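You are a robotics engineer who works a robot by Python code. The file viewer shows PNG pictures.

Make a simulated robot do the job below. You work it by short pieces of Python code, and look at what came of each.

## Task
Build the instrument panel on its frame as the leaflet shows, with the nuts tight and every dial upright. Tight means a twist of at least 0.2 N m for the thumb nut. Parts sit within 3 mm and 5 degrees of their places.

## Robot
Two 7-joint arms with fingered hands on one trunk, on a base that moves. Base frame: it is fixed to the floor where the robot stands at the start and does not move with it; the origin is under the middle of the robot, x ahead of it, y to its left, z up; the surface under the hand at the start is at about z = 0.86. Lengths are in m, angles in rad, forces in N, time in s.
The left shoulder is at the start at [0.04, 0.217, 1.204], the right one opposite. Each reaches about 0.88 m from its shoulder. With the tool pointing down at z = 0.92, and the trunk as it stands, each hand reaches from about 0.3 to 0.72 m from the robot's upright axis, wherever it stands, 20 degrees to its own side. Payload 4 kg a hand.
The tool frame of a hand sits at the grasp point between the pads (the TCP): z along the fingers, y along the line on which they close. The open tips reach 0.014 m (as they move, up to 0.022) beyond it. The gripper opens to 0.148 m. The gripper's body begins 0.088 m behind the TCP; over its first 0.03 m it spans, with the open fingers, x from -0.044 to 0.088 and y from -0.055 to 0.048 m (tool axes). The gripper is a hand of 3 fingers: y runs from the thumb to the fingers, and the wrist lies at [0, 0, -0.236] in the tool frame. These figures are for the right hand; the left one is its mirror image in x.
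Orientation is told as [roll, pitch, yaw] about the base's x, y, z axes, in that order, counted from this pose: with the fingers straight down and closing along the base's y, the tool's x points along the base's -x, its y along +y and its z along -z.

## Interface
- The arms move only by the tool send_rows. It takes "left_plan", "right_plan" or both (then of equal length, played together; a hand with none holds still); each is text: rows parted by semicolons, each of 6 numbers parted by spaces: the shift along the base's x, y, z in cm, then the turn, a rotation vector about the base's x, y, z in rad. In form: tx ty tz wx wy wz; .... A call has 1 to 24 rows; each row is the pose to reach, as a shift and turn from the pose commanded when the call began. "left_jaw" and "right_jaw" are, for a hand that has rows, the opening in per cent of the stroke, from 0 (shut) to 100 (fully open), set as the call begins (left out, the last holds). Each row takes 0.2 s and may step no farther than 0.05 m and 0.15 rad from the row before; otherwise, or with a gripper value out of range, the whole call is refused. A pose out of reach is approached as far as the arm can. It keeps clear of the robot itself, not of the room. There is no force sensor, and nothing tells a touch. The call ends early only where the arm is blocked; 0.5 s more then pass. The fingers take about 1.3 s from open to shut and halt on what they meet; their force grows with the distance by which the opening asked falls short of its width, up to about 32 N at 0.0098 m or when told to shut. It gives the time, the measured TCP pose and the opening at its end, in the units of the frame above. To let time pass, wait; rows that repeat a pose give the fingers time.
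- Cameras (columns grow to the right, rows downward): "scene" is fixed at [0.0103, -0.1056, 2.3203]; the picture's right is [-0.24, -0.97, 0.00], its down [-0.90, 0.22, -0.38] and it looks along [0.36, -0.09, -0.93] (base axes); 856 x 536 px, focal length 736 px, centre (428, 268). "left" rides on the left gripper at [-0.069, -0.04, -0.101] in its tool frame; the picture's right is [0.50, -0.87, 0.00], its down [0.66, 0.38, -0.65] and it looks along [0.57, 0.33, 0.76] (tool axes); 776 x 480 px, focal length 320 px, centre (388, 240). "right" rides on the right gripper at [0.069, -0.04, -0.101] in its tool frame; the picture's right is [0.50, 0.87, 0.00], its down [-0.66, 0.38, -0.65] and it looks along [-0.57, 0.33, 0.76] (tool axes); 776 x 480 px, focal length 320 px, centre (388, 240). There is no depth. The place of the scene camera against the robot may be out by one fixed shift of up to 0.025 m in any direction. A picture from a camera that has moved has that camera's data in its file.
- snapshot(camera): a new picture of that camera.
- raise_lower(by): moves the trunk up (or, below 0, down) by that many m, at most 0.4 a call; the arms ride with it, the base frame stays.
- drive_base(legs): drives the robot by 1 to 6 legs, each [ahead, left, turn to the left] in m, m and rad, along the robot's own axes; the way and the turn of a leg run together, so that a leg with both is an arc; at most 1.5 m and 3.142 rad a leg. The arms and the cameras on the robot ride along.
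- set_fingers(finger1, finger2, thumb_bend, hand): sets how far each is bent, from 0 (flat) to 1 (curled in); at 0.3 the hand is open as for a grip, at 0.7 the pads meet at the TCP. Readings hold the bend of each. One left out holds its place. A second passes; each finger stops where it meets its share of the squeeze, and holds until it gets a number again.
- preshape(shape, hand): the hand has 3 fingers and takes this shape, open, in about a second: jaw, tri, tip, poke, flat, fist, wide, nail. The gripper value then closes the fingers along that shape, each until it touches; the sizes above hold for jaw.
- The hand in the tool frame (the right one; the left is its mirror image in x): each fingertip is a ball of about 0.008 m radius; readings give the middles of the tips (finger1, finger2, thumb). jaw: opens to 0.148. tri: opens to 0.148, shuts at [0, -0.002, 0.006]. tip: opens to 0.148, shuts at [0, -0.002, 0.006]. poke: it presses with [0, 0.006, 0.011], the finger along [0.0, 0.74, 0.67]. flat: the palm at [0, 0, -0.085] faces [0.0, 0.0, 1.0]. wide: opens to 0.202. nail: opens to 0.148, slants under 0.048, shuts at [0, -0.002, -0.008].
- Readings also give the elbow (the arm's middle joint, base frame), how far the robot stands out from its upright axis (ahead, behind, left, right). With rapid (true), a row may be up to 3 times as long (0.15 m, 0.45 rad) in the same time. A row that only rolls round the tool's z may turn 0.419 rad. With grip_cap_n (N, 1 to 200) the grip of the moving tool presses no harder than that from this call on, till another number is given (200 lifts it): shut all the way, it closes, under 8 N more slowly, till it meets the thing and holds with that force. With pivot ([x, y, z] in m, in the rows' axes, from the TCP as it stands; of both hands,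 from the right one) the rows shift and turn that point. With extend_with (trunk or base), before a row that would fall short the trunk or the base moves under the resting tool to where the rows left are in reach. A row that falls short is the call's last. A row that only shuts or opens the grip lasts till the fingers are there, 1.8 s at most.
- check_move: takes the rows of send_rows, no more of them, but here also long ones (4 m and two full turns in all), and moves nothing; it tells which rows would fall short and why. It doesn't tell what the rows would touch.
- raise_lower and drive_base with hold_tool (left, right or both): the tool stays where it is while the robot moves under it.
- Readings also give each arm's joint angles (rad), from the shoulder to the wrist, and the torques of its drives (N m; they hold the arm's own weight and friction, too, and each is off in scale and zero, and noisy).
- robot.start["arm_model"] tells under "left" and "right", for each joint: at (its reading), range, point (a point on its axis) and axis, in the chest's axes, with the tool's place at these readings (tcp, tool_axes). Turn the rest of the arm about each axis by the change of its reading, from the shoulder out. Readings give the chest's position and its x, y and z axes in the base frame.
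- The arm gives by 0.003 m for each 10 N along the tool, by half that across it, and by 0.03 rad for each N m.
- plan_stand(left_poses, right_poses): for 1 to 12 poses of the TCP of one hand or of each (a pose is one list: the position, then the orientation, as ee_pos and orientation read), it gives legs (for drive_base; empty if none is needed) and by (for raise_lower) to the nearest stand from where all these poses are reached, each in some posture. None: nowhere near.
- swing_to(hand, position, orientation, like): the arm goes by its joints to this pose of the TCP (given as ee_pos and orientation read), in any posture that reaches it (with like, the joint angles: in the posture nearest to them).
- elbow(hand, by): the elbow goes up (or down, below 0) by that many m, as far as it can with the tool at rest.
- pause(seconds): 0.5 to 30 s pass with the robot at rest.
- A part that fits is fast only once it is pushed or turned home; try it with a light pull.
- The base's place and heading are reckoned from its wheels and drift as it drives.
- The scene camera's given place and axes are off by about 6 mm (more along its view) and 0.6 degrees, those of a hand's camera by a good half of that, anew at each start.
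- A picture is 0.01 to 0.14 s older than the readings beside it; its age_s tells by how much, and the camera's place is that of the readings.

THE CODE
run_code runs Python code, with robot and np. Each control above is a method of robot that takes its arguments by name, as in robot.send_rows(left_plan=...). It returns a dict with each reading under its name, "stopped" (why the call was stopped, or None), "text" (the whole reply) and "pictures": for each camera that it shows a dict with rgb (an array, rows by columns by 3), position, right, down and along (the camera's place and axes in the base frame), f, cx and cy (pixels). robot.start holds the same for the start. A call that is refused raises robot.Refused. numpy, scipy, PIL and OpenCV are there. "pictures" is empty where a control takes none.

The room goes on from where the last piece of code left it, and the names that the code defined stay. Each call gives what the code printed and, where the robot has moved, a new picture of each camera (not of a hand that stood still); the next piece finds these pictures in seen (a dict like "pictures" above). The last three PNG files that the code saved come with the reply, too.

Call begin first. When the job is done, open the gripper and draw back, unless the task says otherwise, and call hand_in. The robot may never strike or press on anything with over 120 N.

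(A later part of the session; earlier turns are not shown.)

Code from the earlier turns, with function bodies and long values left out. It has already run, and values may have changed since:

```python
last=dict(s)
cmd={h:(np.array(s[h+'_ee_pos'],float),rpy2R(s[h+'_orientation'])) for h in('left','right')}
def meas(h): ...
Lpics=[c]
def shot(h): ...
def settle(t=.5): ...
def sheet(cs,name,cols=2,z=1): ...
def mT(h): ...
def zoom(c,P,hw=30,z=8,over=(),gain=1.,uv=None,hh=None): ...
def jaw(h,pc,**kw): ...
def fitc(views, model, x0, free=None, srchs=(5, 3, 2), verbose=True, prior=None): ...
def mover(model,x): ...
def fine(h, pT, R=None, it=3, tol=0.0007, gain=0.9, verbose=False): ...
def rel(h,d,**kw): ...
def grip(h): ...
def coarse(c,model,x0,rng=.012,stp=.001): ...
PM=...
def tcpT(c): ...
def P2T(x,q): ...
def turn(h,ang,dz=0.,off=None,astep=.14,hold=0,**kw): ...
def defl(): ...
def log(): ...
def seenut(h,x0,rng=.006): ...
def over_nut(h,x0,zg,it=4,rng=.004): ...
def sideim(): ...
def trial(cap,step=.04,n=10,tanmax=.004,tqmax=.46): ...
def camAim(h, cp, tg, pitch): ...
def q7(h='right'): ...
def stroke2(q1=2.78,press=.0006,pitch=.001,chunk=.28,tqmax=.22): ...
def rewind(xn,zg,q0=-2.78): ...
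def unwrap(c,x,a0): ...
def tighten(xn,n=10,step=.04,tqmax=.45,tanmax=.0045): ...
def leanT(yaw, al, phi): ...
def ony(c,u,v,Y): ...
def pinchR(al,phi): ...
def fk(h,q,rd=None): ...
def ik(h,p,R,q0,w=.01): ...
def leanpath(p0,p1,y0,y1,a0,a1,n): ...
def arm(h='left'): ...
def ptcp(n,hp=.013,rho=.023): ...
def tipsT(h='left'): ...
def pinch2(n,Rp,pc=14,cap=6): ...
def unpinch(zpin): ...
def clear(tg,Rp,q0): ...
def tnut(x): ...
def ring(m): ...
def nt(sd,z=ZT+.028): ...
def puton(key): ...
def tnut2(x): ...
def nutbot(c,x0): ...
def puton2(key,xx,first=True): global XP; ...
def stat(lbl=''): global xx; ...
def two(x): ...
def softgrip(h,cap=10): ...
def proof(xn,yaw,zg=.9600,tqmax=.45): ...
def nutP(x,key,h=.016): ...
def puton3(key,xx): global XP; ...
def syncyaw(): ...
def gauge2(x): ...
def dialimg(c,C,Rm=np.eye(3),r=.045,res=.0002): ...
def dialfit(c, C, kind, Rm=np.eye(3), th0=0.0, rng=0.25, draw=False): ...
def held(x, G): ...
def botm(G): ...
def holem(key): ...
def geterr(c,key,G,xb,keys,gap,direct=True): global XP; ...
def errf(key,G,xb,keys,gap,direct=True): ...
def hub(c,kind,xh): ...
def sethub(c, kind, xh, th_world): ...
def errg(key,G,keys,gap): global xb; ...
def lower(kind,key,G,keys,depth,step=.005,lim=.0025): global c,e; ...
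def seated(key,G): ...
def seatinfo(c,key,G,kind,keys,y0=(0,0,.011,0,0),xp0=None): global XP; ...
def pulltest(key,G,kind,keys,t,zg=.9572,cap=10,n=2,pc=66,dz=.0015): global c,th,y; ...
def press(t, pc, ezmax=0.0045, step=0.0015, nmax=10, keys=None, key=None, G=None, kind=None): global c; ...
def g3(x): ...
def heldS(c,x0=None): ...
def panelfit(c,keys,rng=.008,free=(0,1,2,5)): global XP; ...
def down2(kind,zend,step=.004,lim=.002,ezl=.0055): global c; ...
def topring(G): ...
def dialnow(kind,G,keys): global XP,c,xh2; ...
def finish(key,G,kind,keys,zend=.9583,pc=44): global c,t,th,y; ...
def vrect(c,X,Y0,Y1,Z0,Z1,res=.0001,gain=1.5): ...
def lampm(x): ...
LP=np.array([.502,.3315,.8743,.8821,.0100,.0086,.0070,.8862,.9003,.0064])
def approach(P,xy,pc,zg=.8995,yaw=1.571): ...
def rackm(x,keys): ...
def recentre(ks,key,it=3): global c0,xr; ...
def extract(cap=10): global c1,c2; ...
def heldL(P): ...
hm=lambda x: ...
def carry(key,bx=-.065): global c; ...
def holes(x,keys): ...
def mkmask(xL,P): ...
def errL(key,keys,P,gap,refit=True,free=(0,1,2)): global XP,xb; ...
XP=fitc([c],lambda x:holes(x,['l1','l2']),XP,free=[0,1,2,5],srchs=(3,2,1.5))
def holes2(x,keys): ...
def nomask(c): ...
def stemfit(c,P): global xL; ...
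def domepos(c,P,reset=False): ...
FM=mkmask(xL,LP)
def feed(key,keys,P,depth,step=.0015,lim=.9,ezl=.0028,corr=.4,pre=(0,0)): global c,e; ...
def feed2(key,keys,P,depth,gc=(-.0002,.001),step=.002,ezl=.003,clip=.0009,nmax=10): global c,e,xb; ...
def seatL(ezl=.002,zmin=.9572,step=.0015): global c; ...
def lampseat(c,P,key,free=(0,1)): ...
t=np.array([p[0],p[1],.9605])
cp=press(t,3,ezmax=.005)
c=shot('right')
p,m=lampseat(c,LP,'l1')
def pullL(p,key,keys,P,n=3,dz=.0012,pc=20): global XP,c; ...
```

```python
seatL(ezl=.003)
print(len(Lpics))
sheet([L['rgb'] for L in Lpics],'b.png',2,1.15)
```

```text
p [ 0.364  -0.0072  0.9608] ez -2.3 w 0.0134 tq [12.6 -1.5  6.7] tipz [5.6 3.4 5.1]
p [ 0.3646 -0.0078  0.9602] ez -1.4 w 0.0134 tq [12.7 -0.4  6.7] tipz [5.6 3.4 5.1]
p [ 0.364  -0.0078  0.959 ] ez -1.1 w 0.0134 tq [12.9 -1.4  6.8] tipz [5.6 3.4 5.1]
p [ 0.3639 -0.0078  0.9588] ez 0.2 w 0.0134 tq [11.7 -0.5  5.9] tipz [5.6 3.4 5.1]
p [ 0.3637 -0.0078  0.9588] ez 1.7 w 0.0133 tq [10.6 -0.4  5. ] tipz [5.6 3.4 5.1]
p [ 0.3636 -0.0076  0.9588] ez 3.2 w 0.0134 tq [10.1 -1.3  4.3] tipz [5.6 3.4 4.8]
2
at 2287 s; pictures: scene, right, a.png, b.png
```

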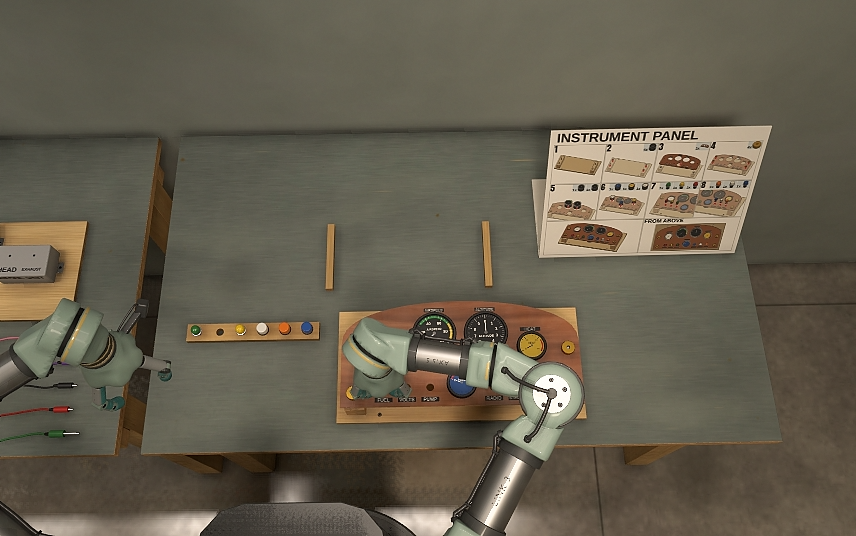

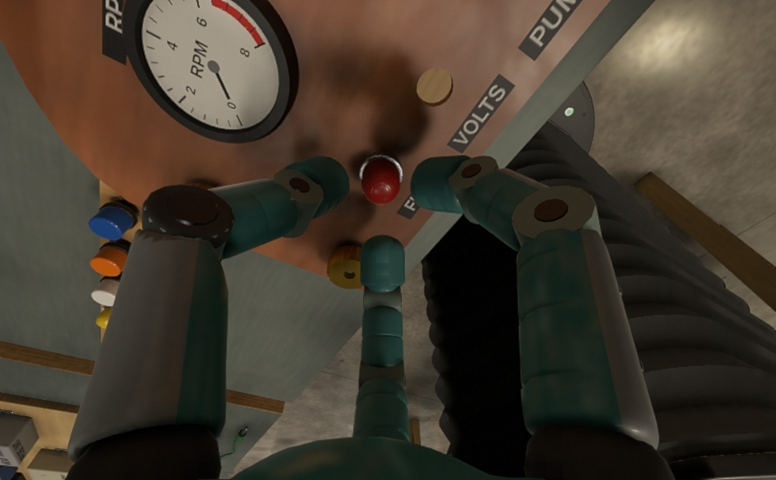

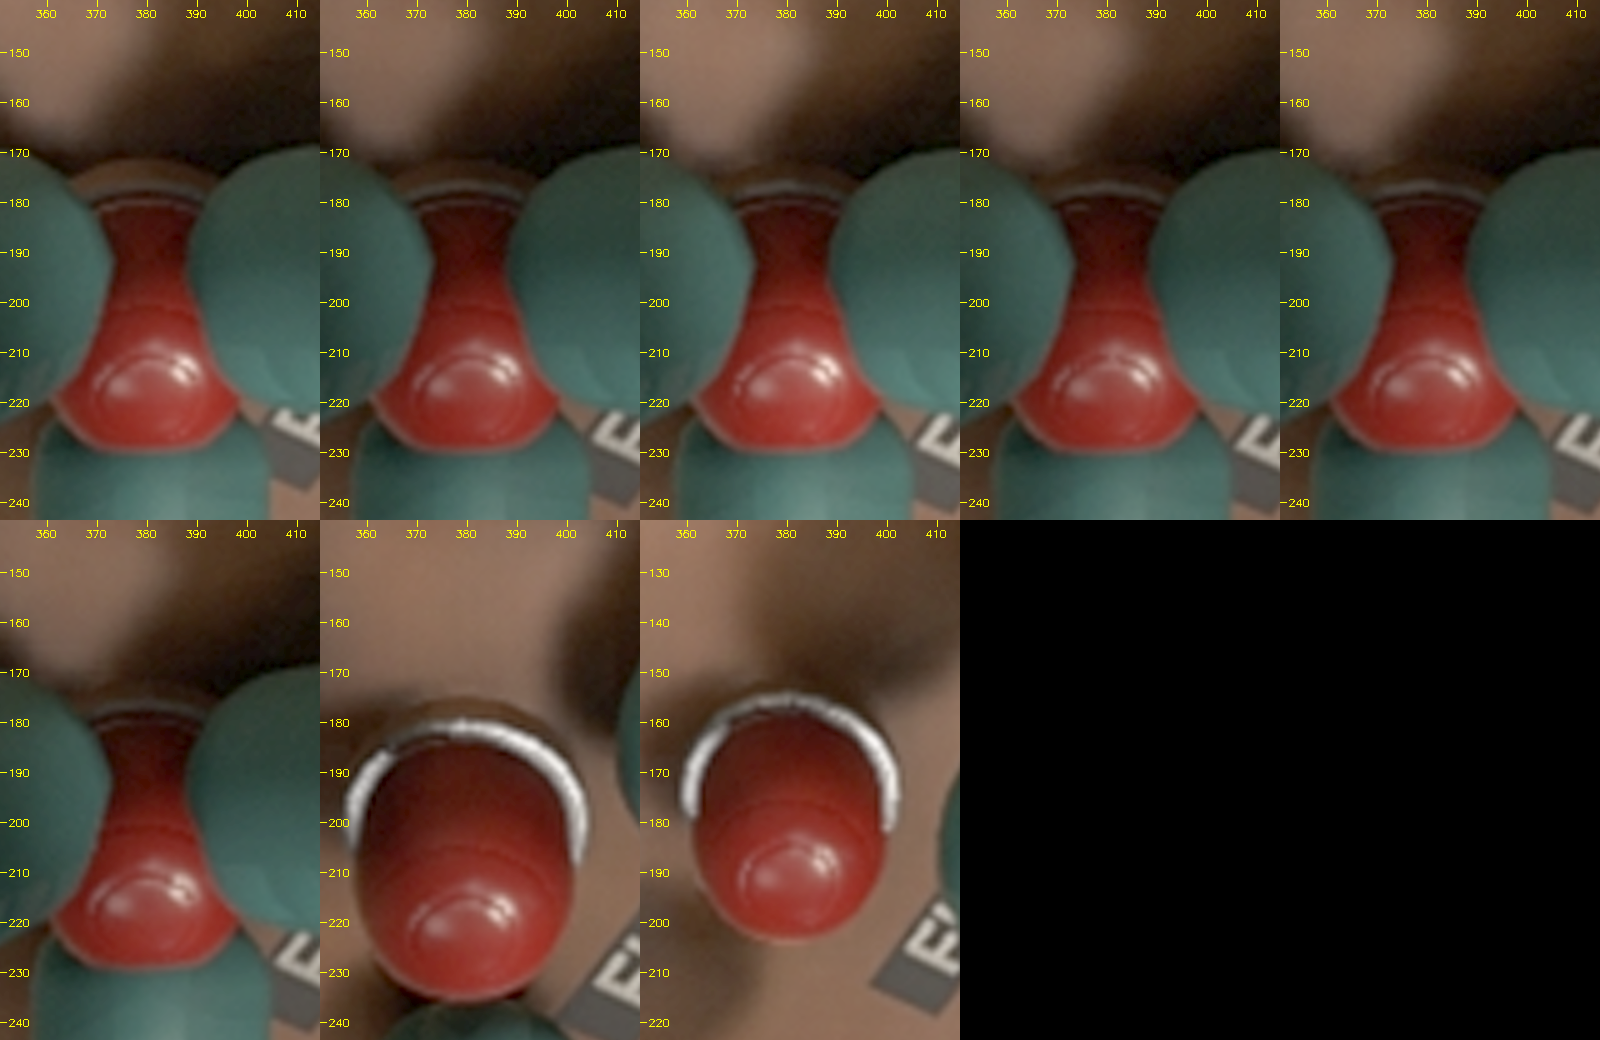

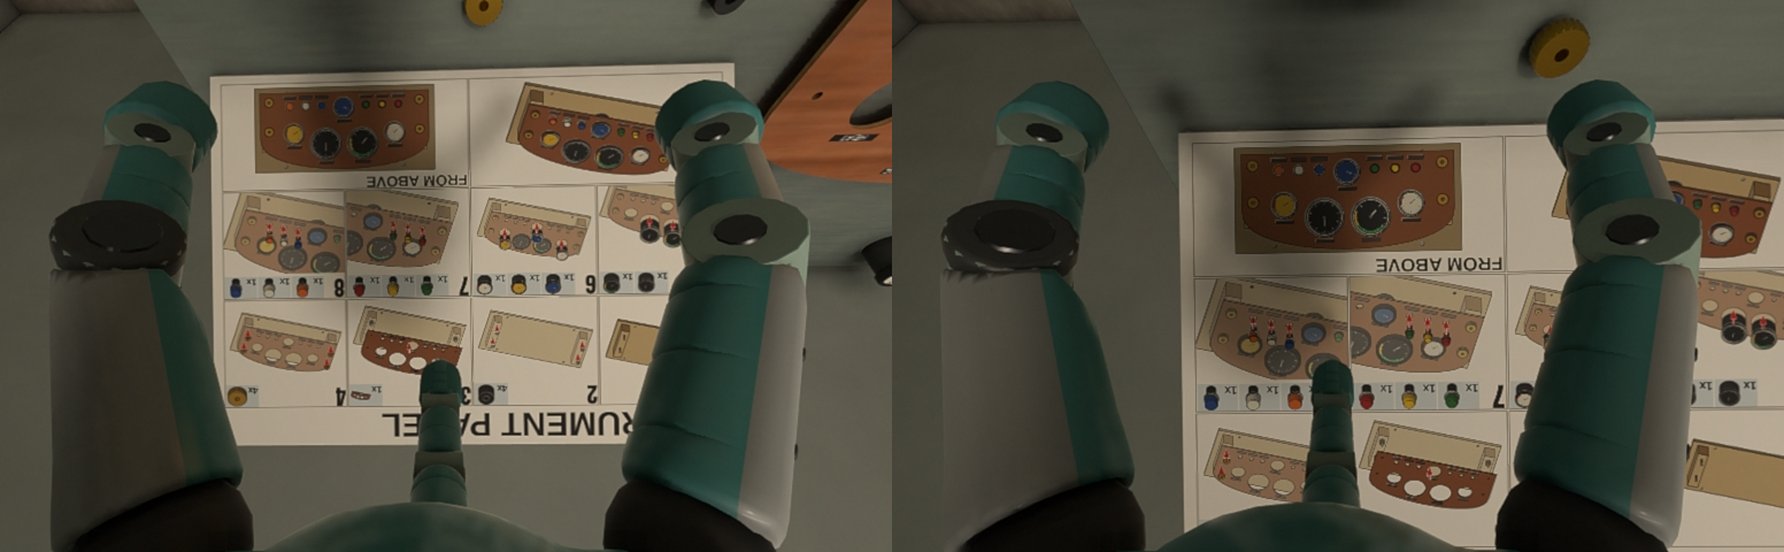

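```python
def weakpull(p,key,keys,P,cap=1.5,n=3,dz=.0016):
    global c,XP
    tg=np.array([p[0],p[1],.9605]); rel('right',tg-mT('right')[0]+[0,0,.002],step=.008,hold=1); print(fine('right',tg,it=3,tol=.0007)*1e3)
    jaw('right',13); jaw('right',0,grip_cap_n=cap); settle(1.5); q0=np.array(last['right_joint torques']); ims=[]
    for k in range(n+1):
        if k: rel('right',[0,0,dz],hold=1)
        c=shot('right'); c['fm']=FM; ez=(meas('right')[0]-cmd['right'][0])[2]; h=np.nan
        if keys:
            XP=fitc([c],lambda x:holes(x,keys),XP,free=[0,1,2],srchs=(4,3,2,1.5),verbose=False); h=(tcpT(c)[0][2]-XP[2])*1e3
        print('z %.4f over panel %.1f'%(mT('right')[0][2],h),'ez %.1f'%(ez*1e3),'w',last['right_width'],'dq',np.round(np.array(last['right_joint torques'])-q0,1)[:3]); ims.append(zoom(c,None,32,6,uv=(383,192),hh=52,gain=1.8))
    sheet(ims,'a.png',5)
XP[2]=.9415; p,m=lampseat(c,LP,'l1'); weakpull(p,'l1',['l2'],LP)
```

```text
fit [ 0.3665 -0.0083  0.9337  0.9415  0.01    0.0086  0.007   0.9456  0.9597  0.0064] n 65 med 0.58 in 0.58
[-0.23   -0.3652 -0.2   ]
z 0.9602 over panel 17.3 ez -1.1 w 0.0129 dq [0. 0. 0.]
z 0.9608 over panel 17.8 ez -2.1 w 0.0129 dq [ 0.4 -0.5  0.4]
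z 0.9630 over panel 21.0 ez -1.5 w 0.0129 dq [ 0.5 -0.5  0.4]
z 0.9650 over panel 21.9 ez -1.1 w 0.0129 dq [0.4 0.4 0.3]
at 2294 s; pictures: scene, right, a.png
```

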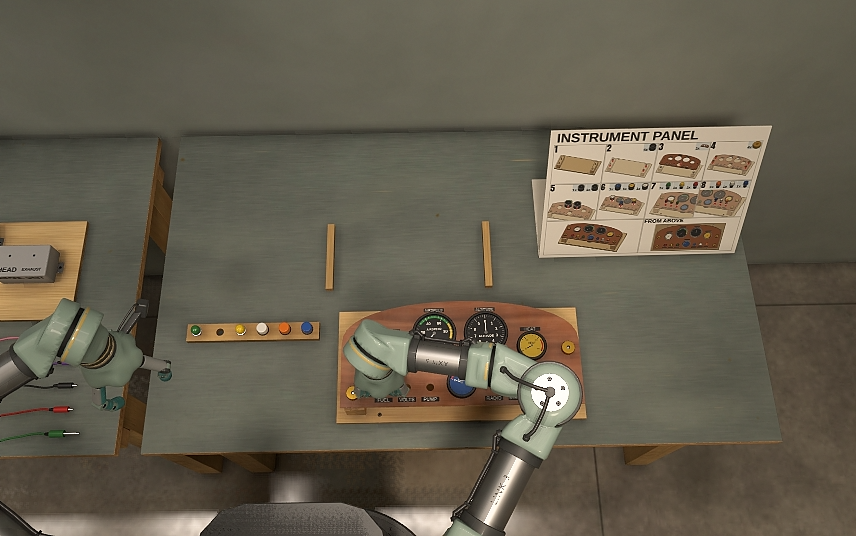

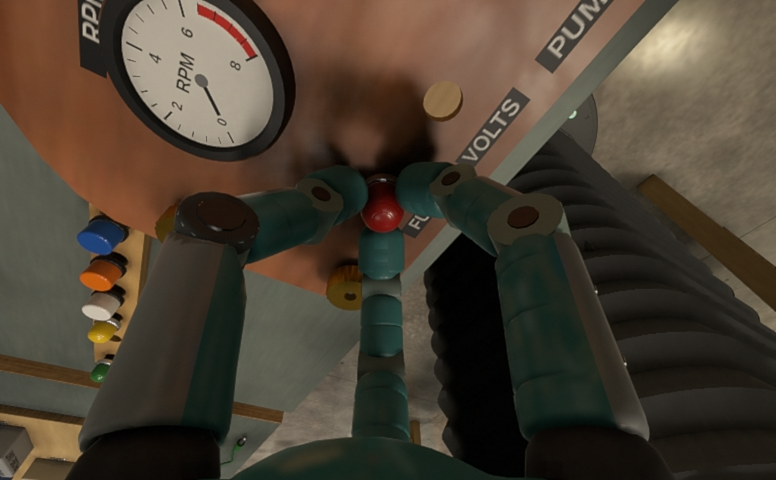

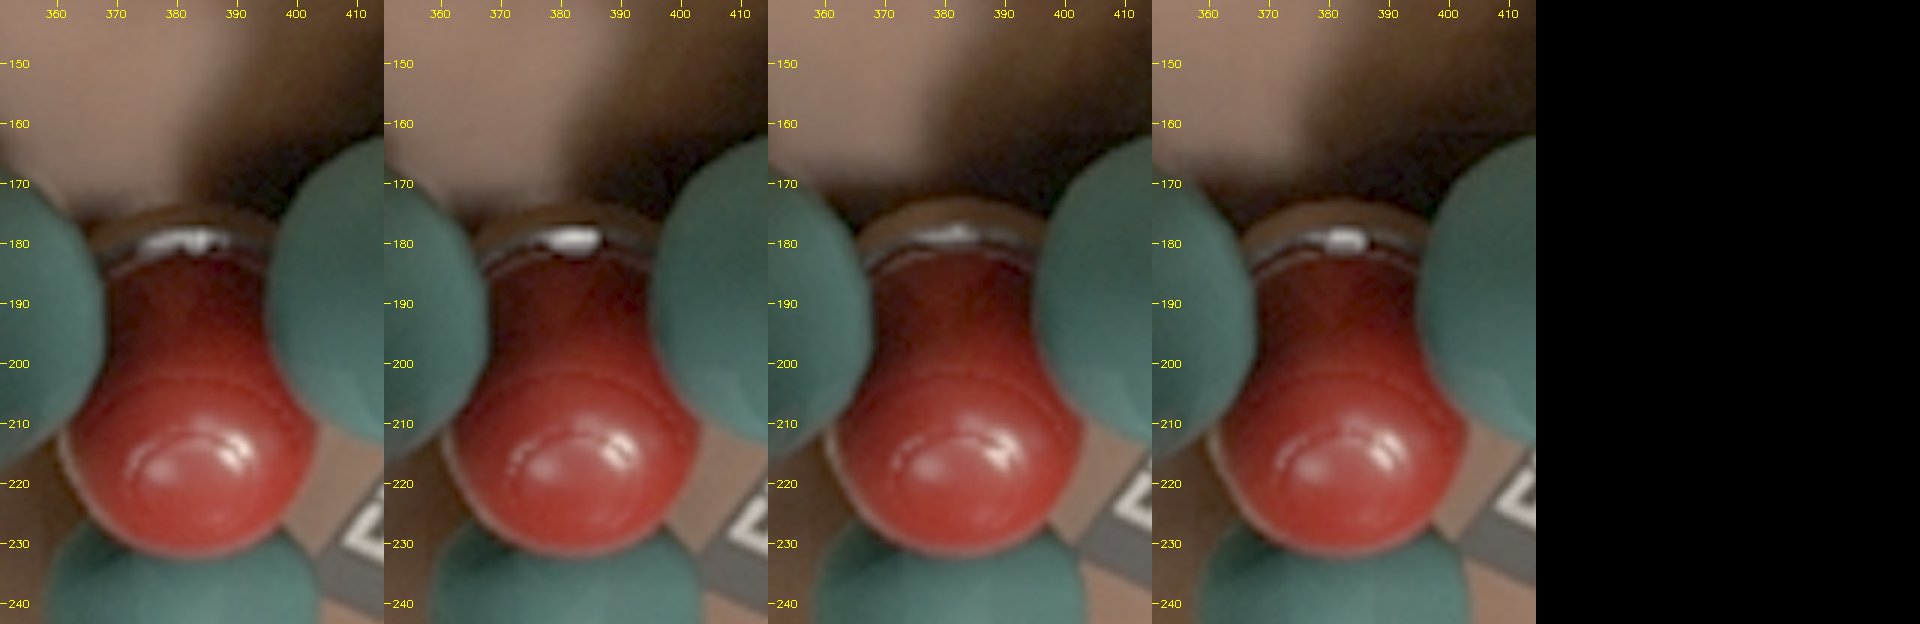

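```python
jaw('right',0,grip_cap_n=6)
for k in range(6):
    rel('right',[0,0,-.0015],step=.0025,hold=1); ez=(meas('right')[0]-cmd['right'][0])[2]; print('z',mT('right')[0][2],'ez %.1f'%(ez*1e3),np.round(last['right_joint torques'][:3],1))
    if ez>.0003 and mT('right')[0][2]<.9605: break
ims=[]
for k in range(3):
    turn('right',-.17,astep=.09,hold=1); log(); ims.append(zoom(shot('right'),None,32,5,uv=(383,192),hh=52,gain=1.8))
turn('right',.51,astep=.12,hold=1); log()
jaw('right',20); rel('right',[0,0,.022],step=.008,hold=1); c=shot('right')
XP[2]=.9415; p,m=lampseat(c,LP,'l1'); ims.append(zoom(c,None,32,5,mover(m,p),uv=(383,172),hh=52,gain=1.8)); sheet(ims,'b.png',4)
```

```text
z 0.9637 ez -0.9 [12.7 -1.4  6.7]
z 0.9621 ez -1.0 [12.7 -0.6  6.7]
z 0.961 ez -0.6 [12.7 -0.5  6.6]
z 0.9608 ez 0.7 [12.7 -1.4  6.8]
z 0.9592 ez 0.6 [11.9 -1.5  6.1]
yaw 1.40 tq7 0.16 w 0.0135 rad [15.4 14.6 13.7] tan [-1.  -0.6 -0.1] z [6.1 6.  5. ] err [0.9 0.9 0.4] yawerr 0.002
yaw 1.23 tq7 0.17 w 0.0134 rad [15.4 14.6 13.7] tan [-1.  -0.6 -0.1] z [6.1 6.  5. ] err [0.8 0.5 0.5] yawerr 0.003
yaw 1.06 tq7 0.20 w 0.0132 rad [15.4 14.6 13.7] tan [-1.  -0.6 -0.1] z [6.1 6.  5. ] err [1.1 0.2 0.5] yawerr 0.003
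yaw 1.57 tq7 -0.01 w 0.0136 rad [15.1 14.4 13.7] tan [ 2.4  2.5 -0.1] z [6.1 6.3 5. ] err [0.7 0.  0.1] yawerr -0.003
fit [ 0.3654 -0.0078  0.9337  0.9415  0.01    0.0086  0.007   0.9456  0.9597  0.0064] n 58 med 0.42 in 0.74
at 2304 s; pictures: scene, right, b.png
```

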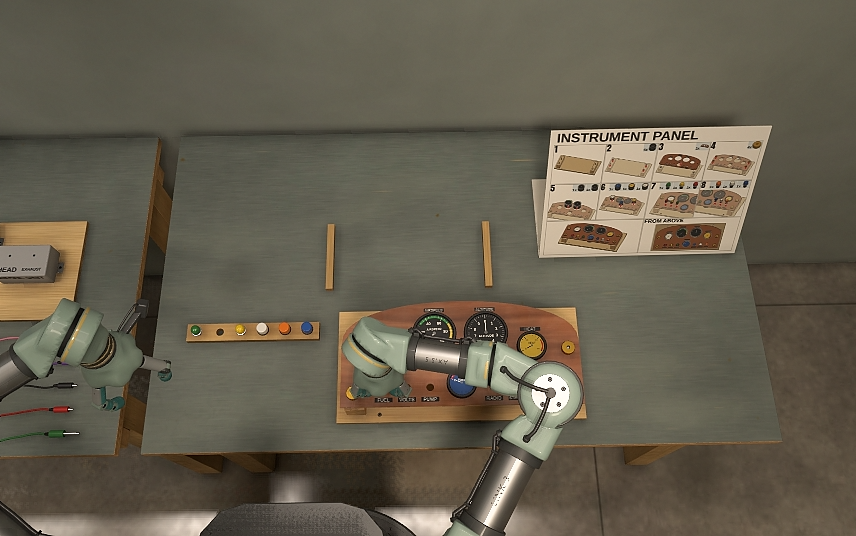

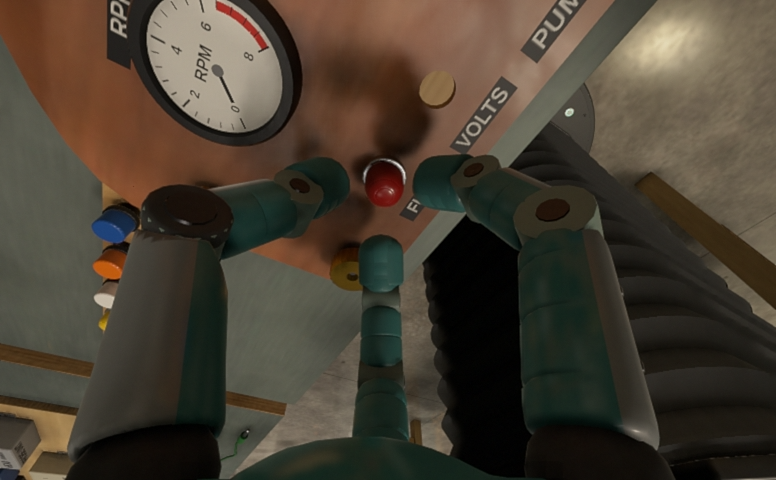

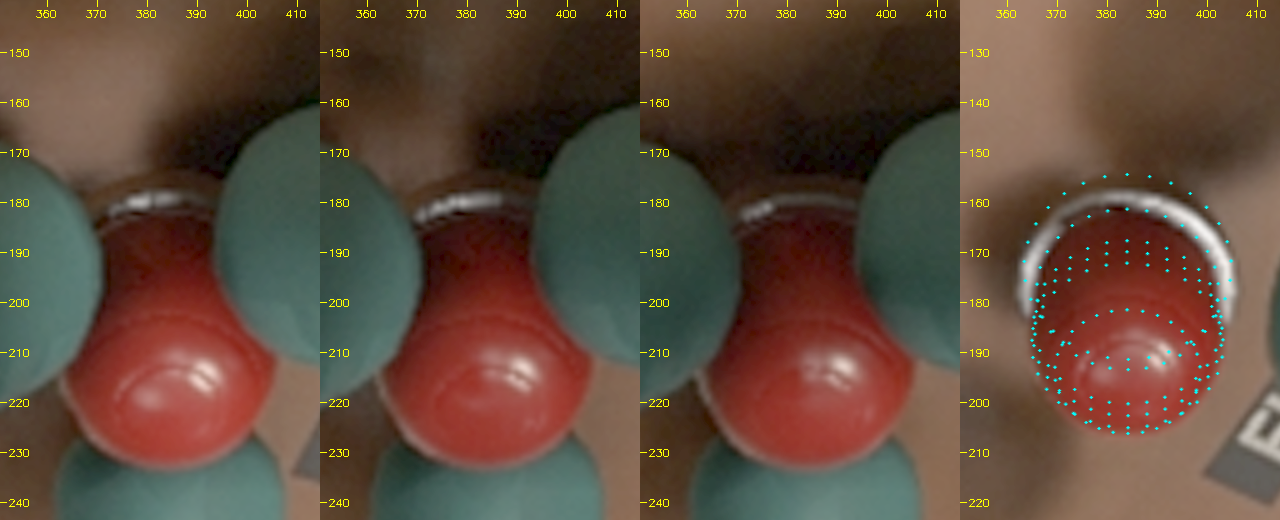

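```python
jaw('right',3,grip_cap_n=30)
t=np.array([p[0],p[1],.9575]); cp=press(t,3,ezmax=.0085,step=.0018)
jaw('right',20); c=shot('right'); XP[2]=.9415; p,m=lampseat(c,LP,'l1'); weakpull(p,'l1',['l2'],LP,n=2)
```

```text
[ 0.6709 -1.2146  1.3   ]
z 0.9730 ez -1.8 dq [-0.75  0.05 -0.18 -0.38] rad [ 9.1 10.4  9.5] tipz [6.5 5.9 6.7]
z 0.9717 ez -1.3 dq [-0.89  0.86 -0.52 -0.01] rad [ 9.1 10.4  9.5] tipz [6.5 5.9 6.7]
z 0.9712 ez 0.0 dq [-1.69  0.96 -1.22 -0.03] rad [ 9.1 10.4  9.5] tipz [6.5 5.9 6.7]
z 0.9708 ez 1.4 dq [-2.18 -0.23 -2.06 -0.15] rad [9.6 8.9 9.5] tipz [5.6 6.6 6.7]
z 0.9707 ez 3.1 dq [-4.1   0.48 -3.09  0.55] rad [9.6 8.9 9.5] tipz [5.6 6.6 6.7]
z 0.9705 ez 4.7 dq [-4.81 -0.68 -3.79 -0.08] rad [9.6 8.9 9.5] tipz [5.6 6.6 6.7]
z 0.9702 ez 6.2 dq [-5.66 -1.05 -4.62  0.1 ] rad [9.6 8.9 9.5] tipz [5.6 6.6 6.7]
z 0.9704 ez 8.2 dq [-6.49 -1.28 -5.28  0.23] rad [9.6 8.9 9.5] tipz [5.6 6.6 6.7]
z 0.9704 ez 10.0 dq [-8.12 -1.39 -6.32  0.32] rad [ 9.6 10.5  9.5] tipz [5.6 6.  6.7]
fit [ 0.3658 -0.0083  0.9337  0.9415  0.01    0.0086  0.007   0.9456  0.9597  0.0064] n 58 med 0.46 in 0.66
[-0.2484  0.4217 -0.3   ]
z 0.9604 over panel 17.6 ez -1.1 w 0.0185 dq [0. 0. 0.]
z 0.9619 over panel 18.7 ez -1.2 w 0.0174 dq [ 0.7 -0.5  0.6]
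z 0.9628 over panel 20.2 ez -1.9 w 0.0182 dq [ 0.7 -0.6  0.6]
at 2324 s; pictures: scene, right, a.png
```

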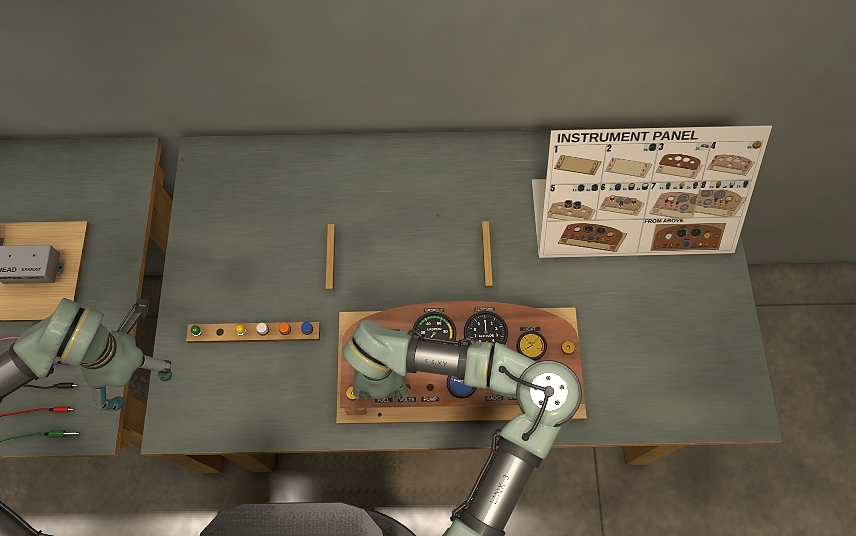

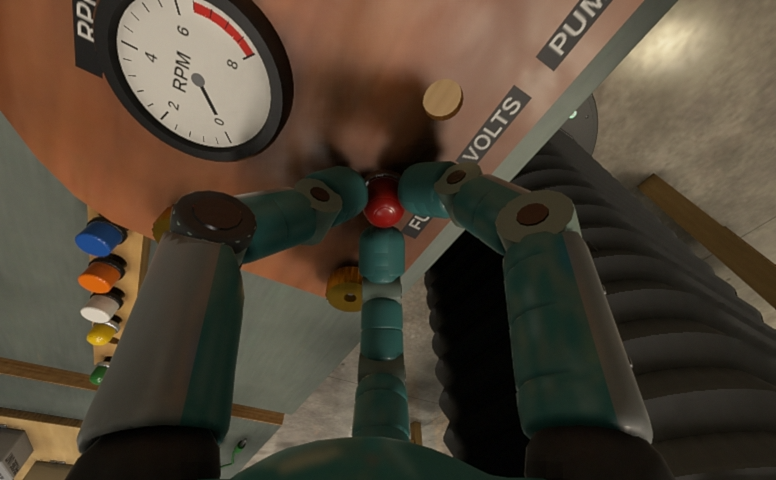

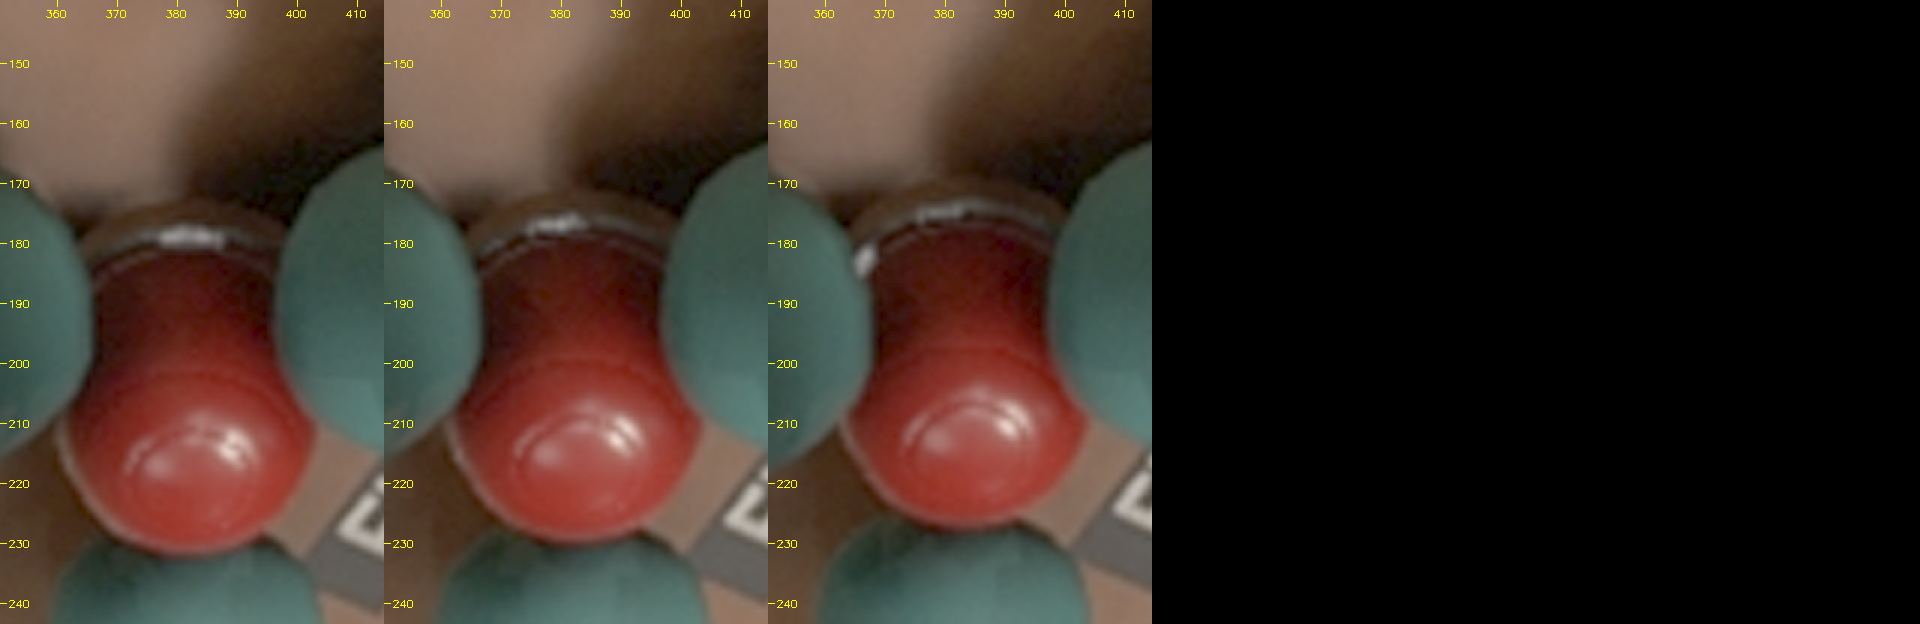

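```python
rel('right',[0,0,-.003],hold=1); jaw('right',20); jaw('right',0,grip_cap_n=3); settle(2); grip('right')
q0=np.array(last['right_joint torques']); ims=[]
for k in range(4):
    if k: rel('right',[0,0,.0016],hold=1)
    c=shot('right'); c['fm']=FM; ez=(meas('right')[0]-cmd['right'][0])[2]
    XP=fitc([c],lambda x:holes(x,['l2']),XP,free=[0,1,2],srchs=(4,3,2,1.5),verbose=False); h=(tcpT(c)[0][2]-XP[2])*1e3
    print('z %.4f over panel %.1f'%(mT('right')[0][2],h),'ez %.1f'%(ez*1e3),'w',last['right_width'],'dq',np.round(np.array(last['right_joint torques'])-q0,1)[:3]); ims.append(zoom(c,None,32,6,uv=(383,192),hh=52,gain=1.8))
sheet(ims,'a.png',4)
```

```text
right w 0.0137 bend [0.66, 0.66, 0.66] tips [[0.0148, 0.0077, 0.0068], [-0.0137, 0.0081, 0.0074], [0.0002, -0.0144, 0.0063]]
z 0.9607 over panel 17.8 ez -1.0 w 0.0137 dq [0. 0. 0.]
z 0.9611 over panel 18.3 ez -2.2 w 0.0137 dq [ 1.1 -0.8  1. ]
z 0.9645 over panel 21.8 ez -0.4 w 0.0135 dq [0.4 0.3 0.3]
z 0.9659 over panel 23.5 ez -0.6 w 0.0142 dq [ 0.8 -0.7  0.5]
at 2332 s; pictures: scene, right, a.png
```

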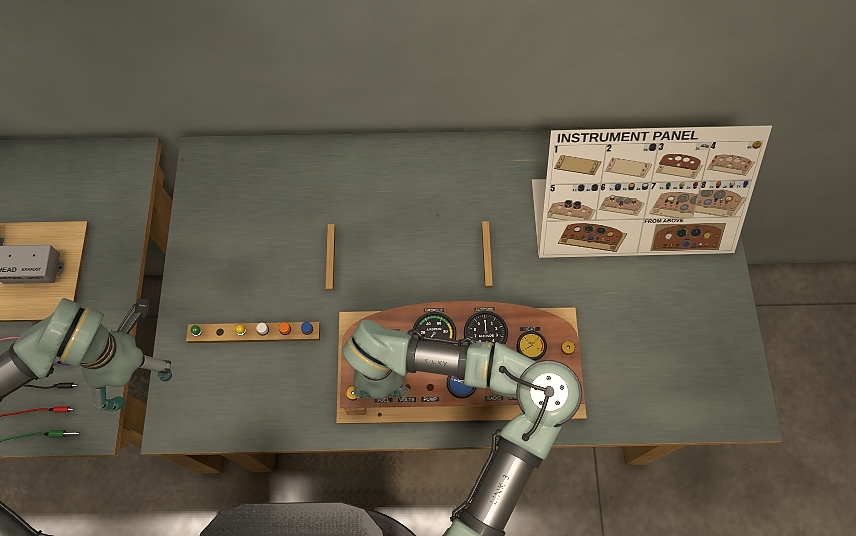

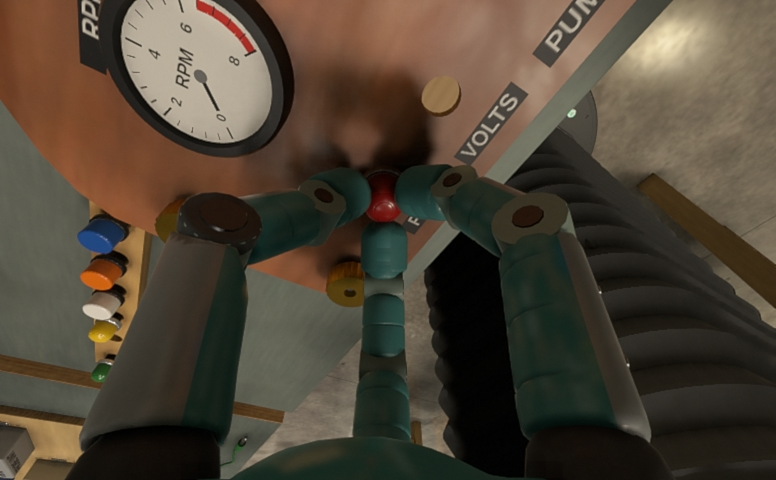

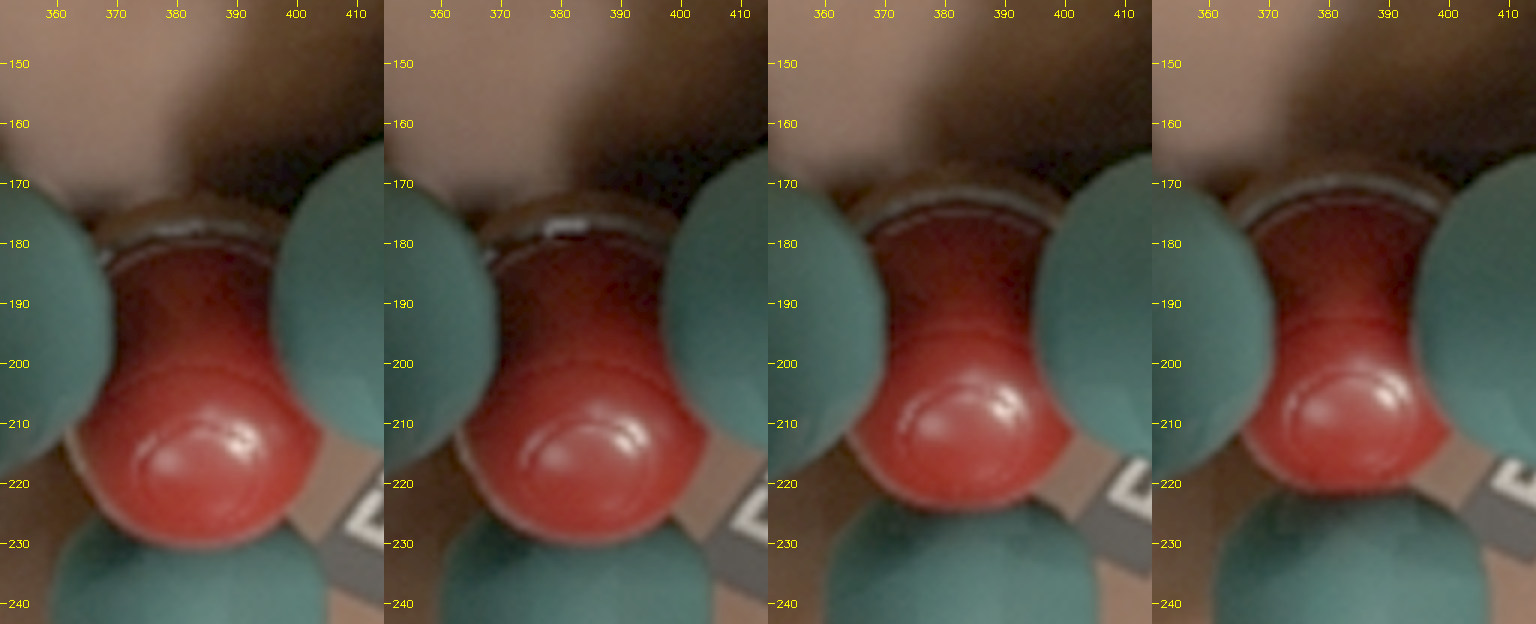

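```python
jaw('right',20,grip_cap_n=7); rel('right',[0,0,.012],step=.008,hold=1); c=shot('right'); XP[2]=.9415; p,m=lampseat(c,LP,'l1')
def pullL(p,key,keys,P,n=3,dz=.0012,cap=7,zg=.9595):
    global c,XP
    tg=np.array([p[0],p[1],zg]); rel('right',tg-mT('right')[0]+[0,0,.002],step=.008,hold=1); print(fine('right',tg,it=3,tol=.0007)*1e3)
    jaw('right',0,grip_cap_n=cap); settle(1); q0=np.array(last['right_joint torques']); ims=[]
    for k in range(n+1):
        if k: rel('right',[0,0,dz],hold=1)
        c=shot('right'); c['fm']=FM; ez=(meas('right')[0]-cmd['right'][0])[2]; h=np.nan
        if keys:
            XP=fitc([c],lambda x:holes(x,keys),XP,free=[0,1,2],srchs=(4,3,2,1.5),verbose=False); h=(tcpT(c)[0][2]-XP[2])*1e3
        print('z %.4f over panel %.1f'%(mT('right')[0][2],h),'ez %.1f'%(ez*1e3),'w',last['right_width'],'dq',np.round(np.array(last['right_joint torques'])-q0,1)[:3]); ims.append(zoom(c,None,32,5,uv=(383,192),hh=52,gain=1.8))
    sheet(ims,'a.png',5)
pullL(p,'l1',['l2'],LP,n=3)
```

```text
fit [ 0.3647 -0.0089  0.9337  0.9415  0.01    0.0086  0.007   0.9456  0.9597  0.0064] n 52 med 0.34 in 0.77
[-0.2445  0.3204 -0.1   ]
z 0.9586 over panel 16.1 ez -1.1 w 0.0151 dq [0. 0. 0.]
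z 0.9589 over panel 16.3 ez -2.0 w 0.0151 dq [1.3 0.7 0.5]
z 0.9610 over panel 18.4 ez -1.1 w 0.0147 dq [-0.4 -0.6 -0.2]
z 0.9615 over panel 18.7 ez -1.8 w 0.0147 dq [ 0.1 -0.7  0.1]
at 2341 s; pictures: scene, right, a.png
```

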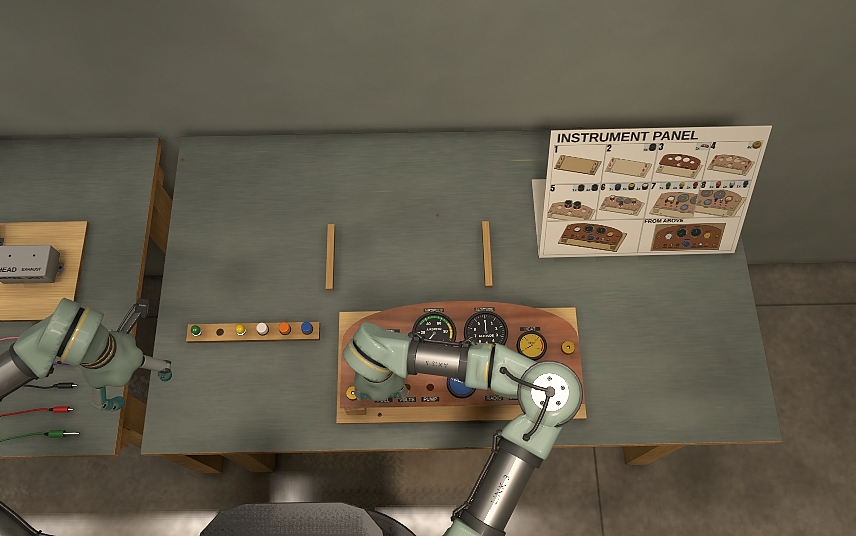

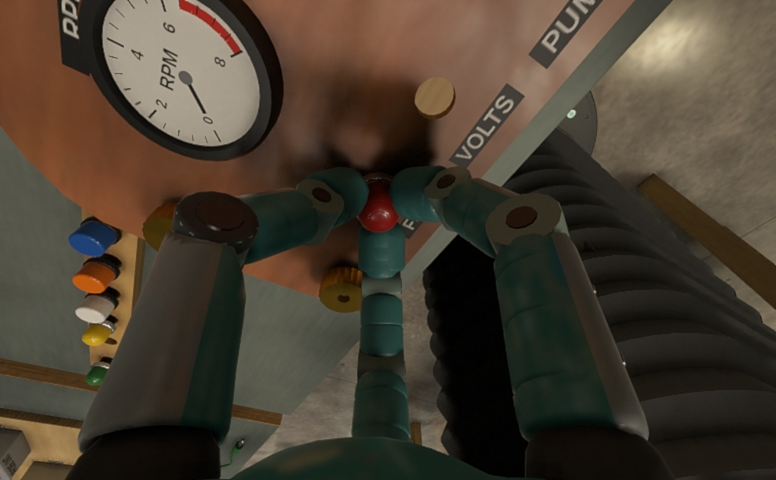

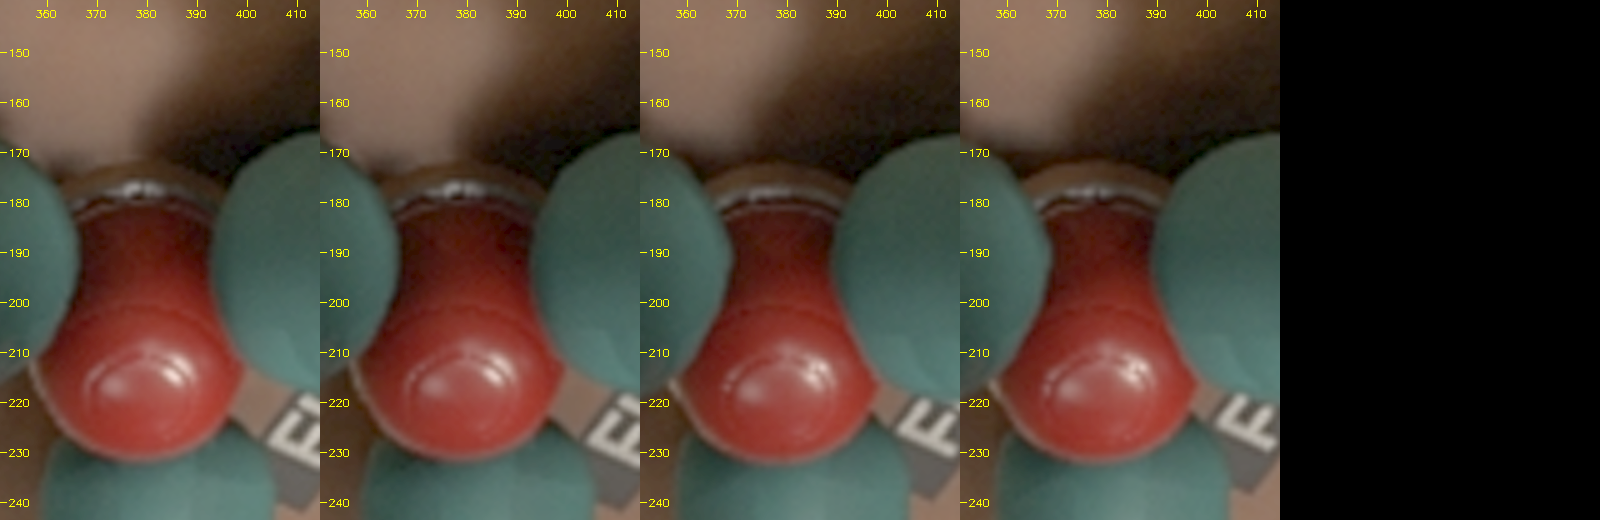

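```python
def pressL(key,P,top=.9575,ez=.007):
    global c,p,m
    c=shot('right'); XP[2]=.9415; p,m=lampseat(c,P,key); jaw('right',3,grip_cap_n=30)
    t=np.array([p[0],p[1],top]); cp=press(t,3,ezmax=ez,step=.002)
    jaw('right',20 if P is LP else 22); c=shot('right'); p,m=lampseat(c,P,key); return cp
def checkL(key,keys,P,zg=.9607):
    global c,XP
    tg=np.array([p[0],p[1],zg]); rel('right',tg-mT('right')[0]+[0,0,.002],step=.008,hold=1); fine('right',tg,it=2,tol=.0007)
    c=shot('right'); pp,mm=lampseat(c,P,key); e=pp[:2]-tcpT(c)[0][:2]; print('off',np.round(e*1e3,1))
    if np.linalg.norm(e)>.0008: rel('right',np.r_[e*.9,0],hold=1)
    jaw('right',0,grip_cap_n=3); settle(2); grip('right'); q0=np.array(last['right_joint torques']); ims=[]
    for k in range(4):
        if k: rel('right',[0,0,.0016],hold=1)
        c=shot('right'); ez=(meas('right')[0]-cmd['right'][0])[2]
        print('z %.4f'%(mT('right')[0][2]),'ez %.1f'%(ez*1e3),'w',last['right_width'],'dq',np.round(np.array(last['right_joint torques'])-q0,1)[:3]); ims.append(zoom(c,None,32,5,uv=(383,192),hh=52,gain=1.8))
    sheet(ims,'a.png',4)
seatL(ezl=.001); pressL('l1',LP); checkL('l1',['l2'],LP)
```

```text
p [ 0.3628 -0.0079  0.9606] ez -1.2 w 0.0147 tq [12.3 -0.7  6.4] tipz [4.9 5.7 5.1]
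p [ 0.3638 -0.0074  0.9591] ez -1.2 w 0.0147 tq [12.4 -1.5  6.6] tipz [4.9 4.5 5.1]
p [ 0.3622 -0.0081  0.9593] ez 0.5 w 0.0147 tq [12.2 -1.5  6.8] tipz [4.9 4.5 5. ]
p [ 0.3622 -0.008   0.9589] ez 1.6 w 0.0147 tq [11.5 -0.6  5.5] tipz [4.9 4.5 5. ]
fit [ 0.3656 -0.009   0.9337  0.9415  0.01    0.0086  0.007   0.9456  0.9597  0.0064] n 50 med 0.48 in 0.62
[-0.6858  0.1719 -1.9   ]
z 0.9716 ez 0.1 dq [-1.3   0.2  -0.8  -0.08] rad [ 9.5 10.5 10.2] tipz [5.5 5.8 4.5]
z 0.9713 ez 1.8 dq [-1.8  -0.15 -1.29  0.22] rad [10.1 10.5 10.2] tipz [6.2 5.8 4.5]
z 0.9702 ez 2.7 dq [-2.5  -0.37 -2.46  0.04] rad [ 8.4 10.   7.9] tipz [4.9 5.2 4.3]
z 0.9696 ez 4.1 dq [-3.43 -0.69 -3.03 -0.43] rad [ 8.7 10.   8.3] tipz [5.3 5.2 4.1]
z 0.9696 ez 6.1 dq [-5.08 -0.84 -4.22 -0.16] rad [ 8.7 10.   8.3] tipz [5.3 5.2 4.1]
z 0.9694 ez 7.9 dq [-6.41 -1.04 -5.3  -0.02] rad [10.  10.   8.3] tipz [4.8 5.2 4.1]
fit [ 0.3644 -0.0088  0.9337  0.9415  0.01    0.0086  0.007   0.9456  0.9597  0.0064] n 59 med 0.46 in 0.71
fit [ 0.3658 -0.0086  0.9337  0.9415  0.01    0.0086  0.007   0.9456  0.9597  0.0064] n 63 med 0.62 in 0.56
off [0.5 1.1]
right w 0.0133 bend [0.66, 0.66, 0.66] tips [[0.013, 0.008, 0.0056], [-0.0125, 0.0073, 0.0063], [0.0007, -0.0155, 0.0056]]
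z 0.9602 ez -0.9 w 0.0133 dq [0. 0. 0.]
z 0.9607 ez -2.0 w 0.0133 dq [1.2 0.8 0.7]
z 0.9630 ez -1.3 w 0.0132 dq [-0.2 -0.4 -0.2]
z 0.9656 ez -0.3 w 0.0133 dq [-0.2 -0.5 -0. ]
at 2365 s; pictures: scene, right, a.png
```

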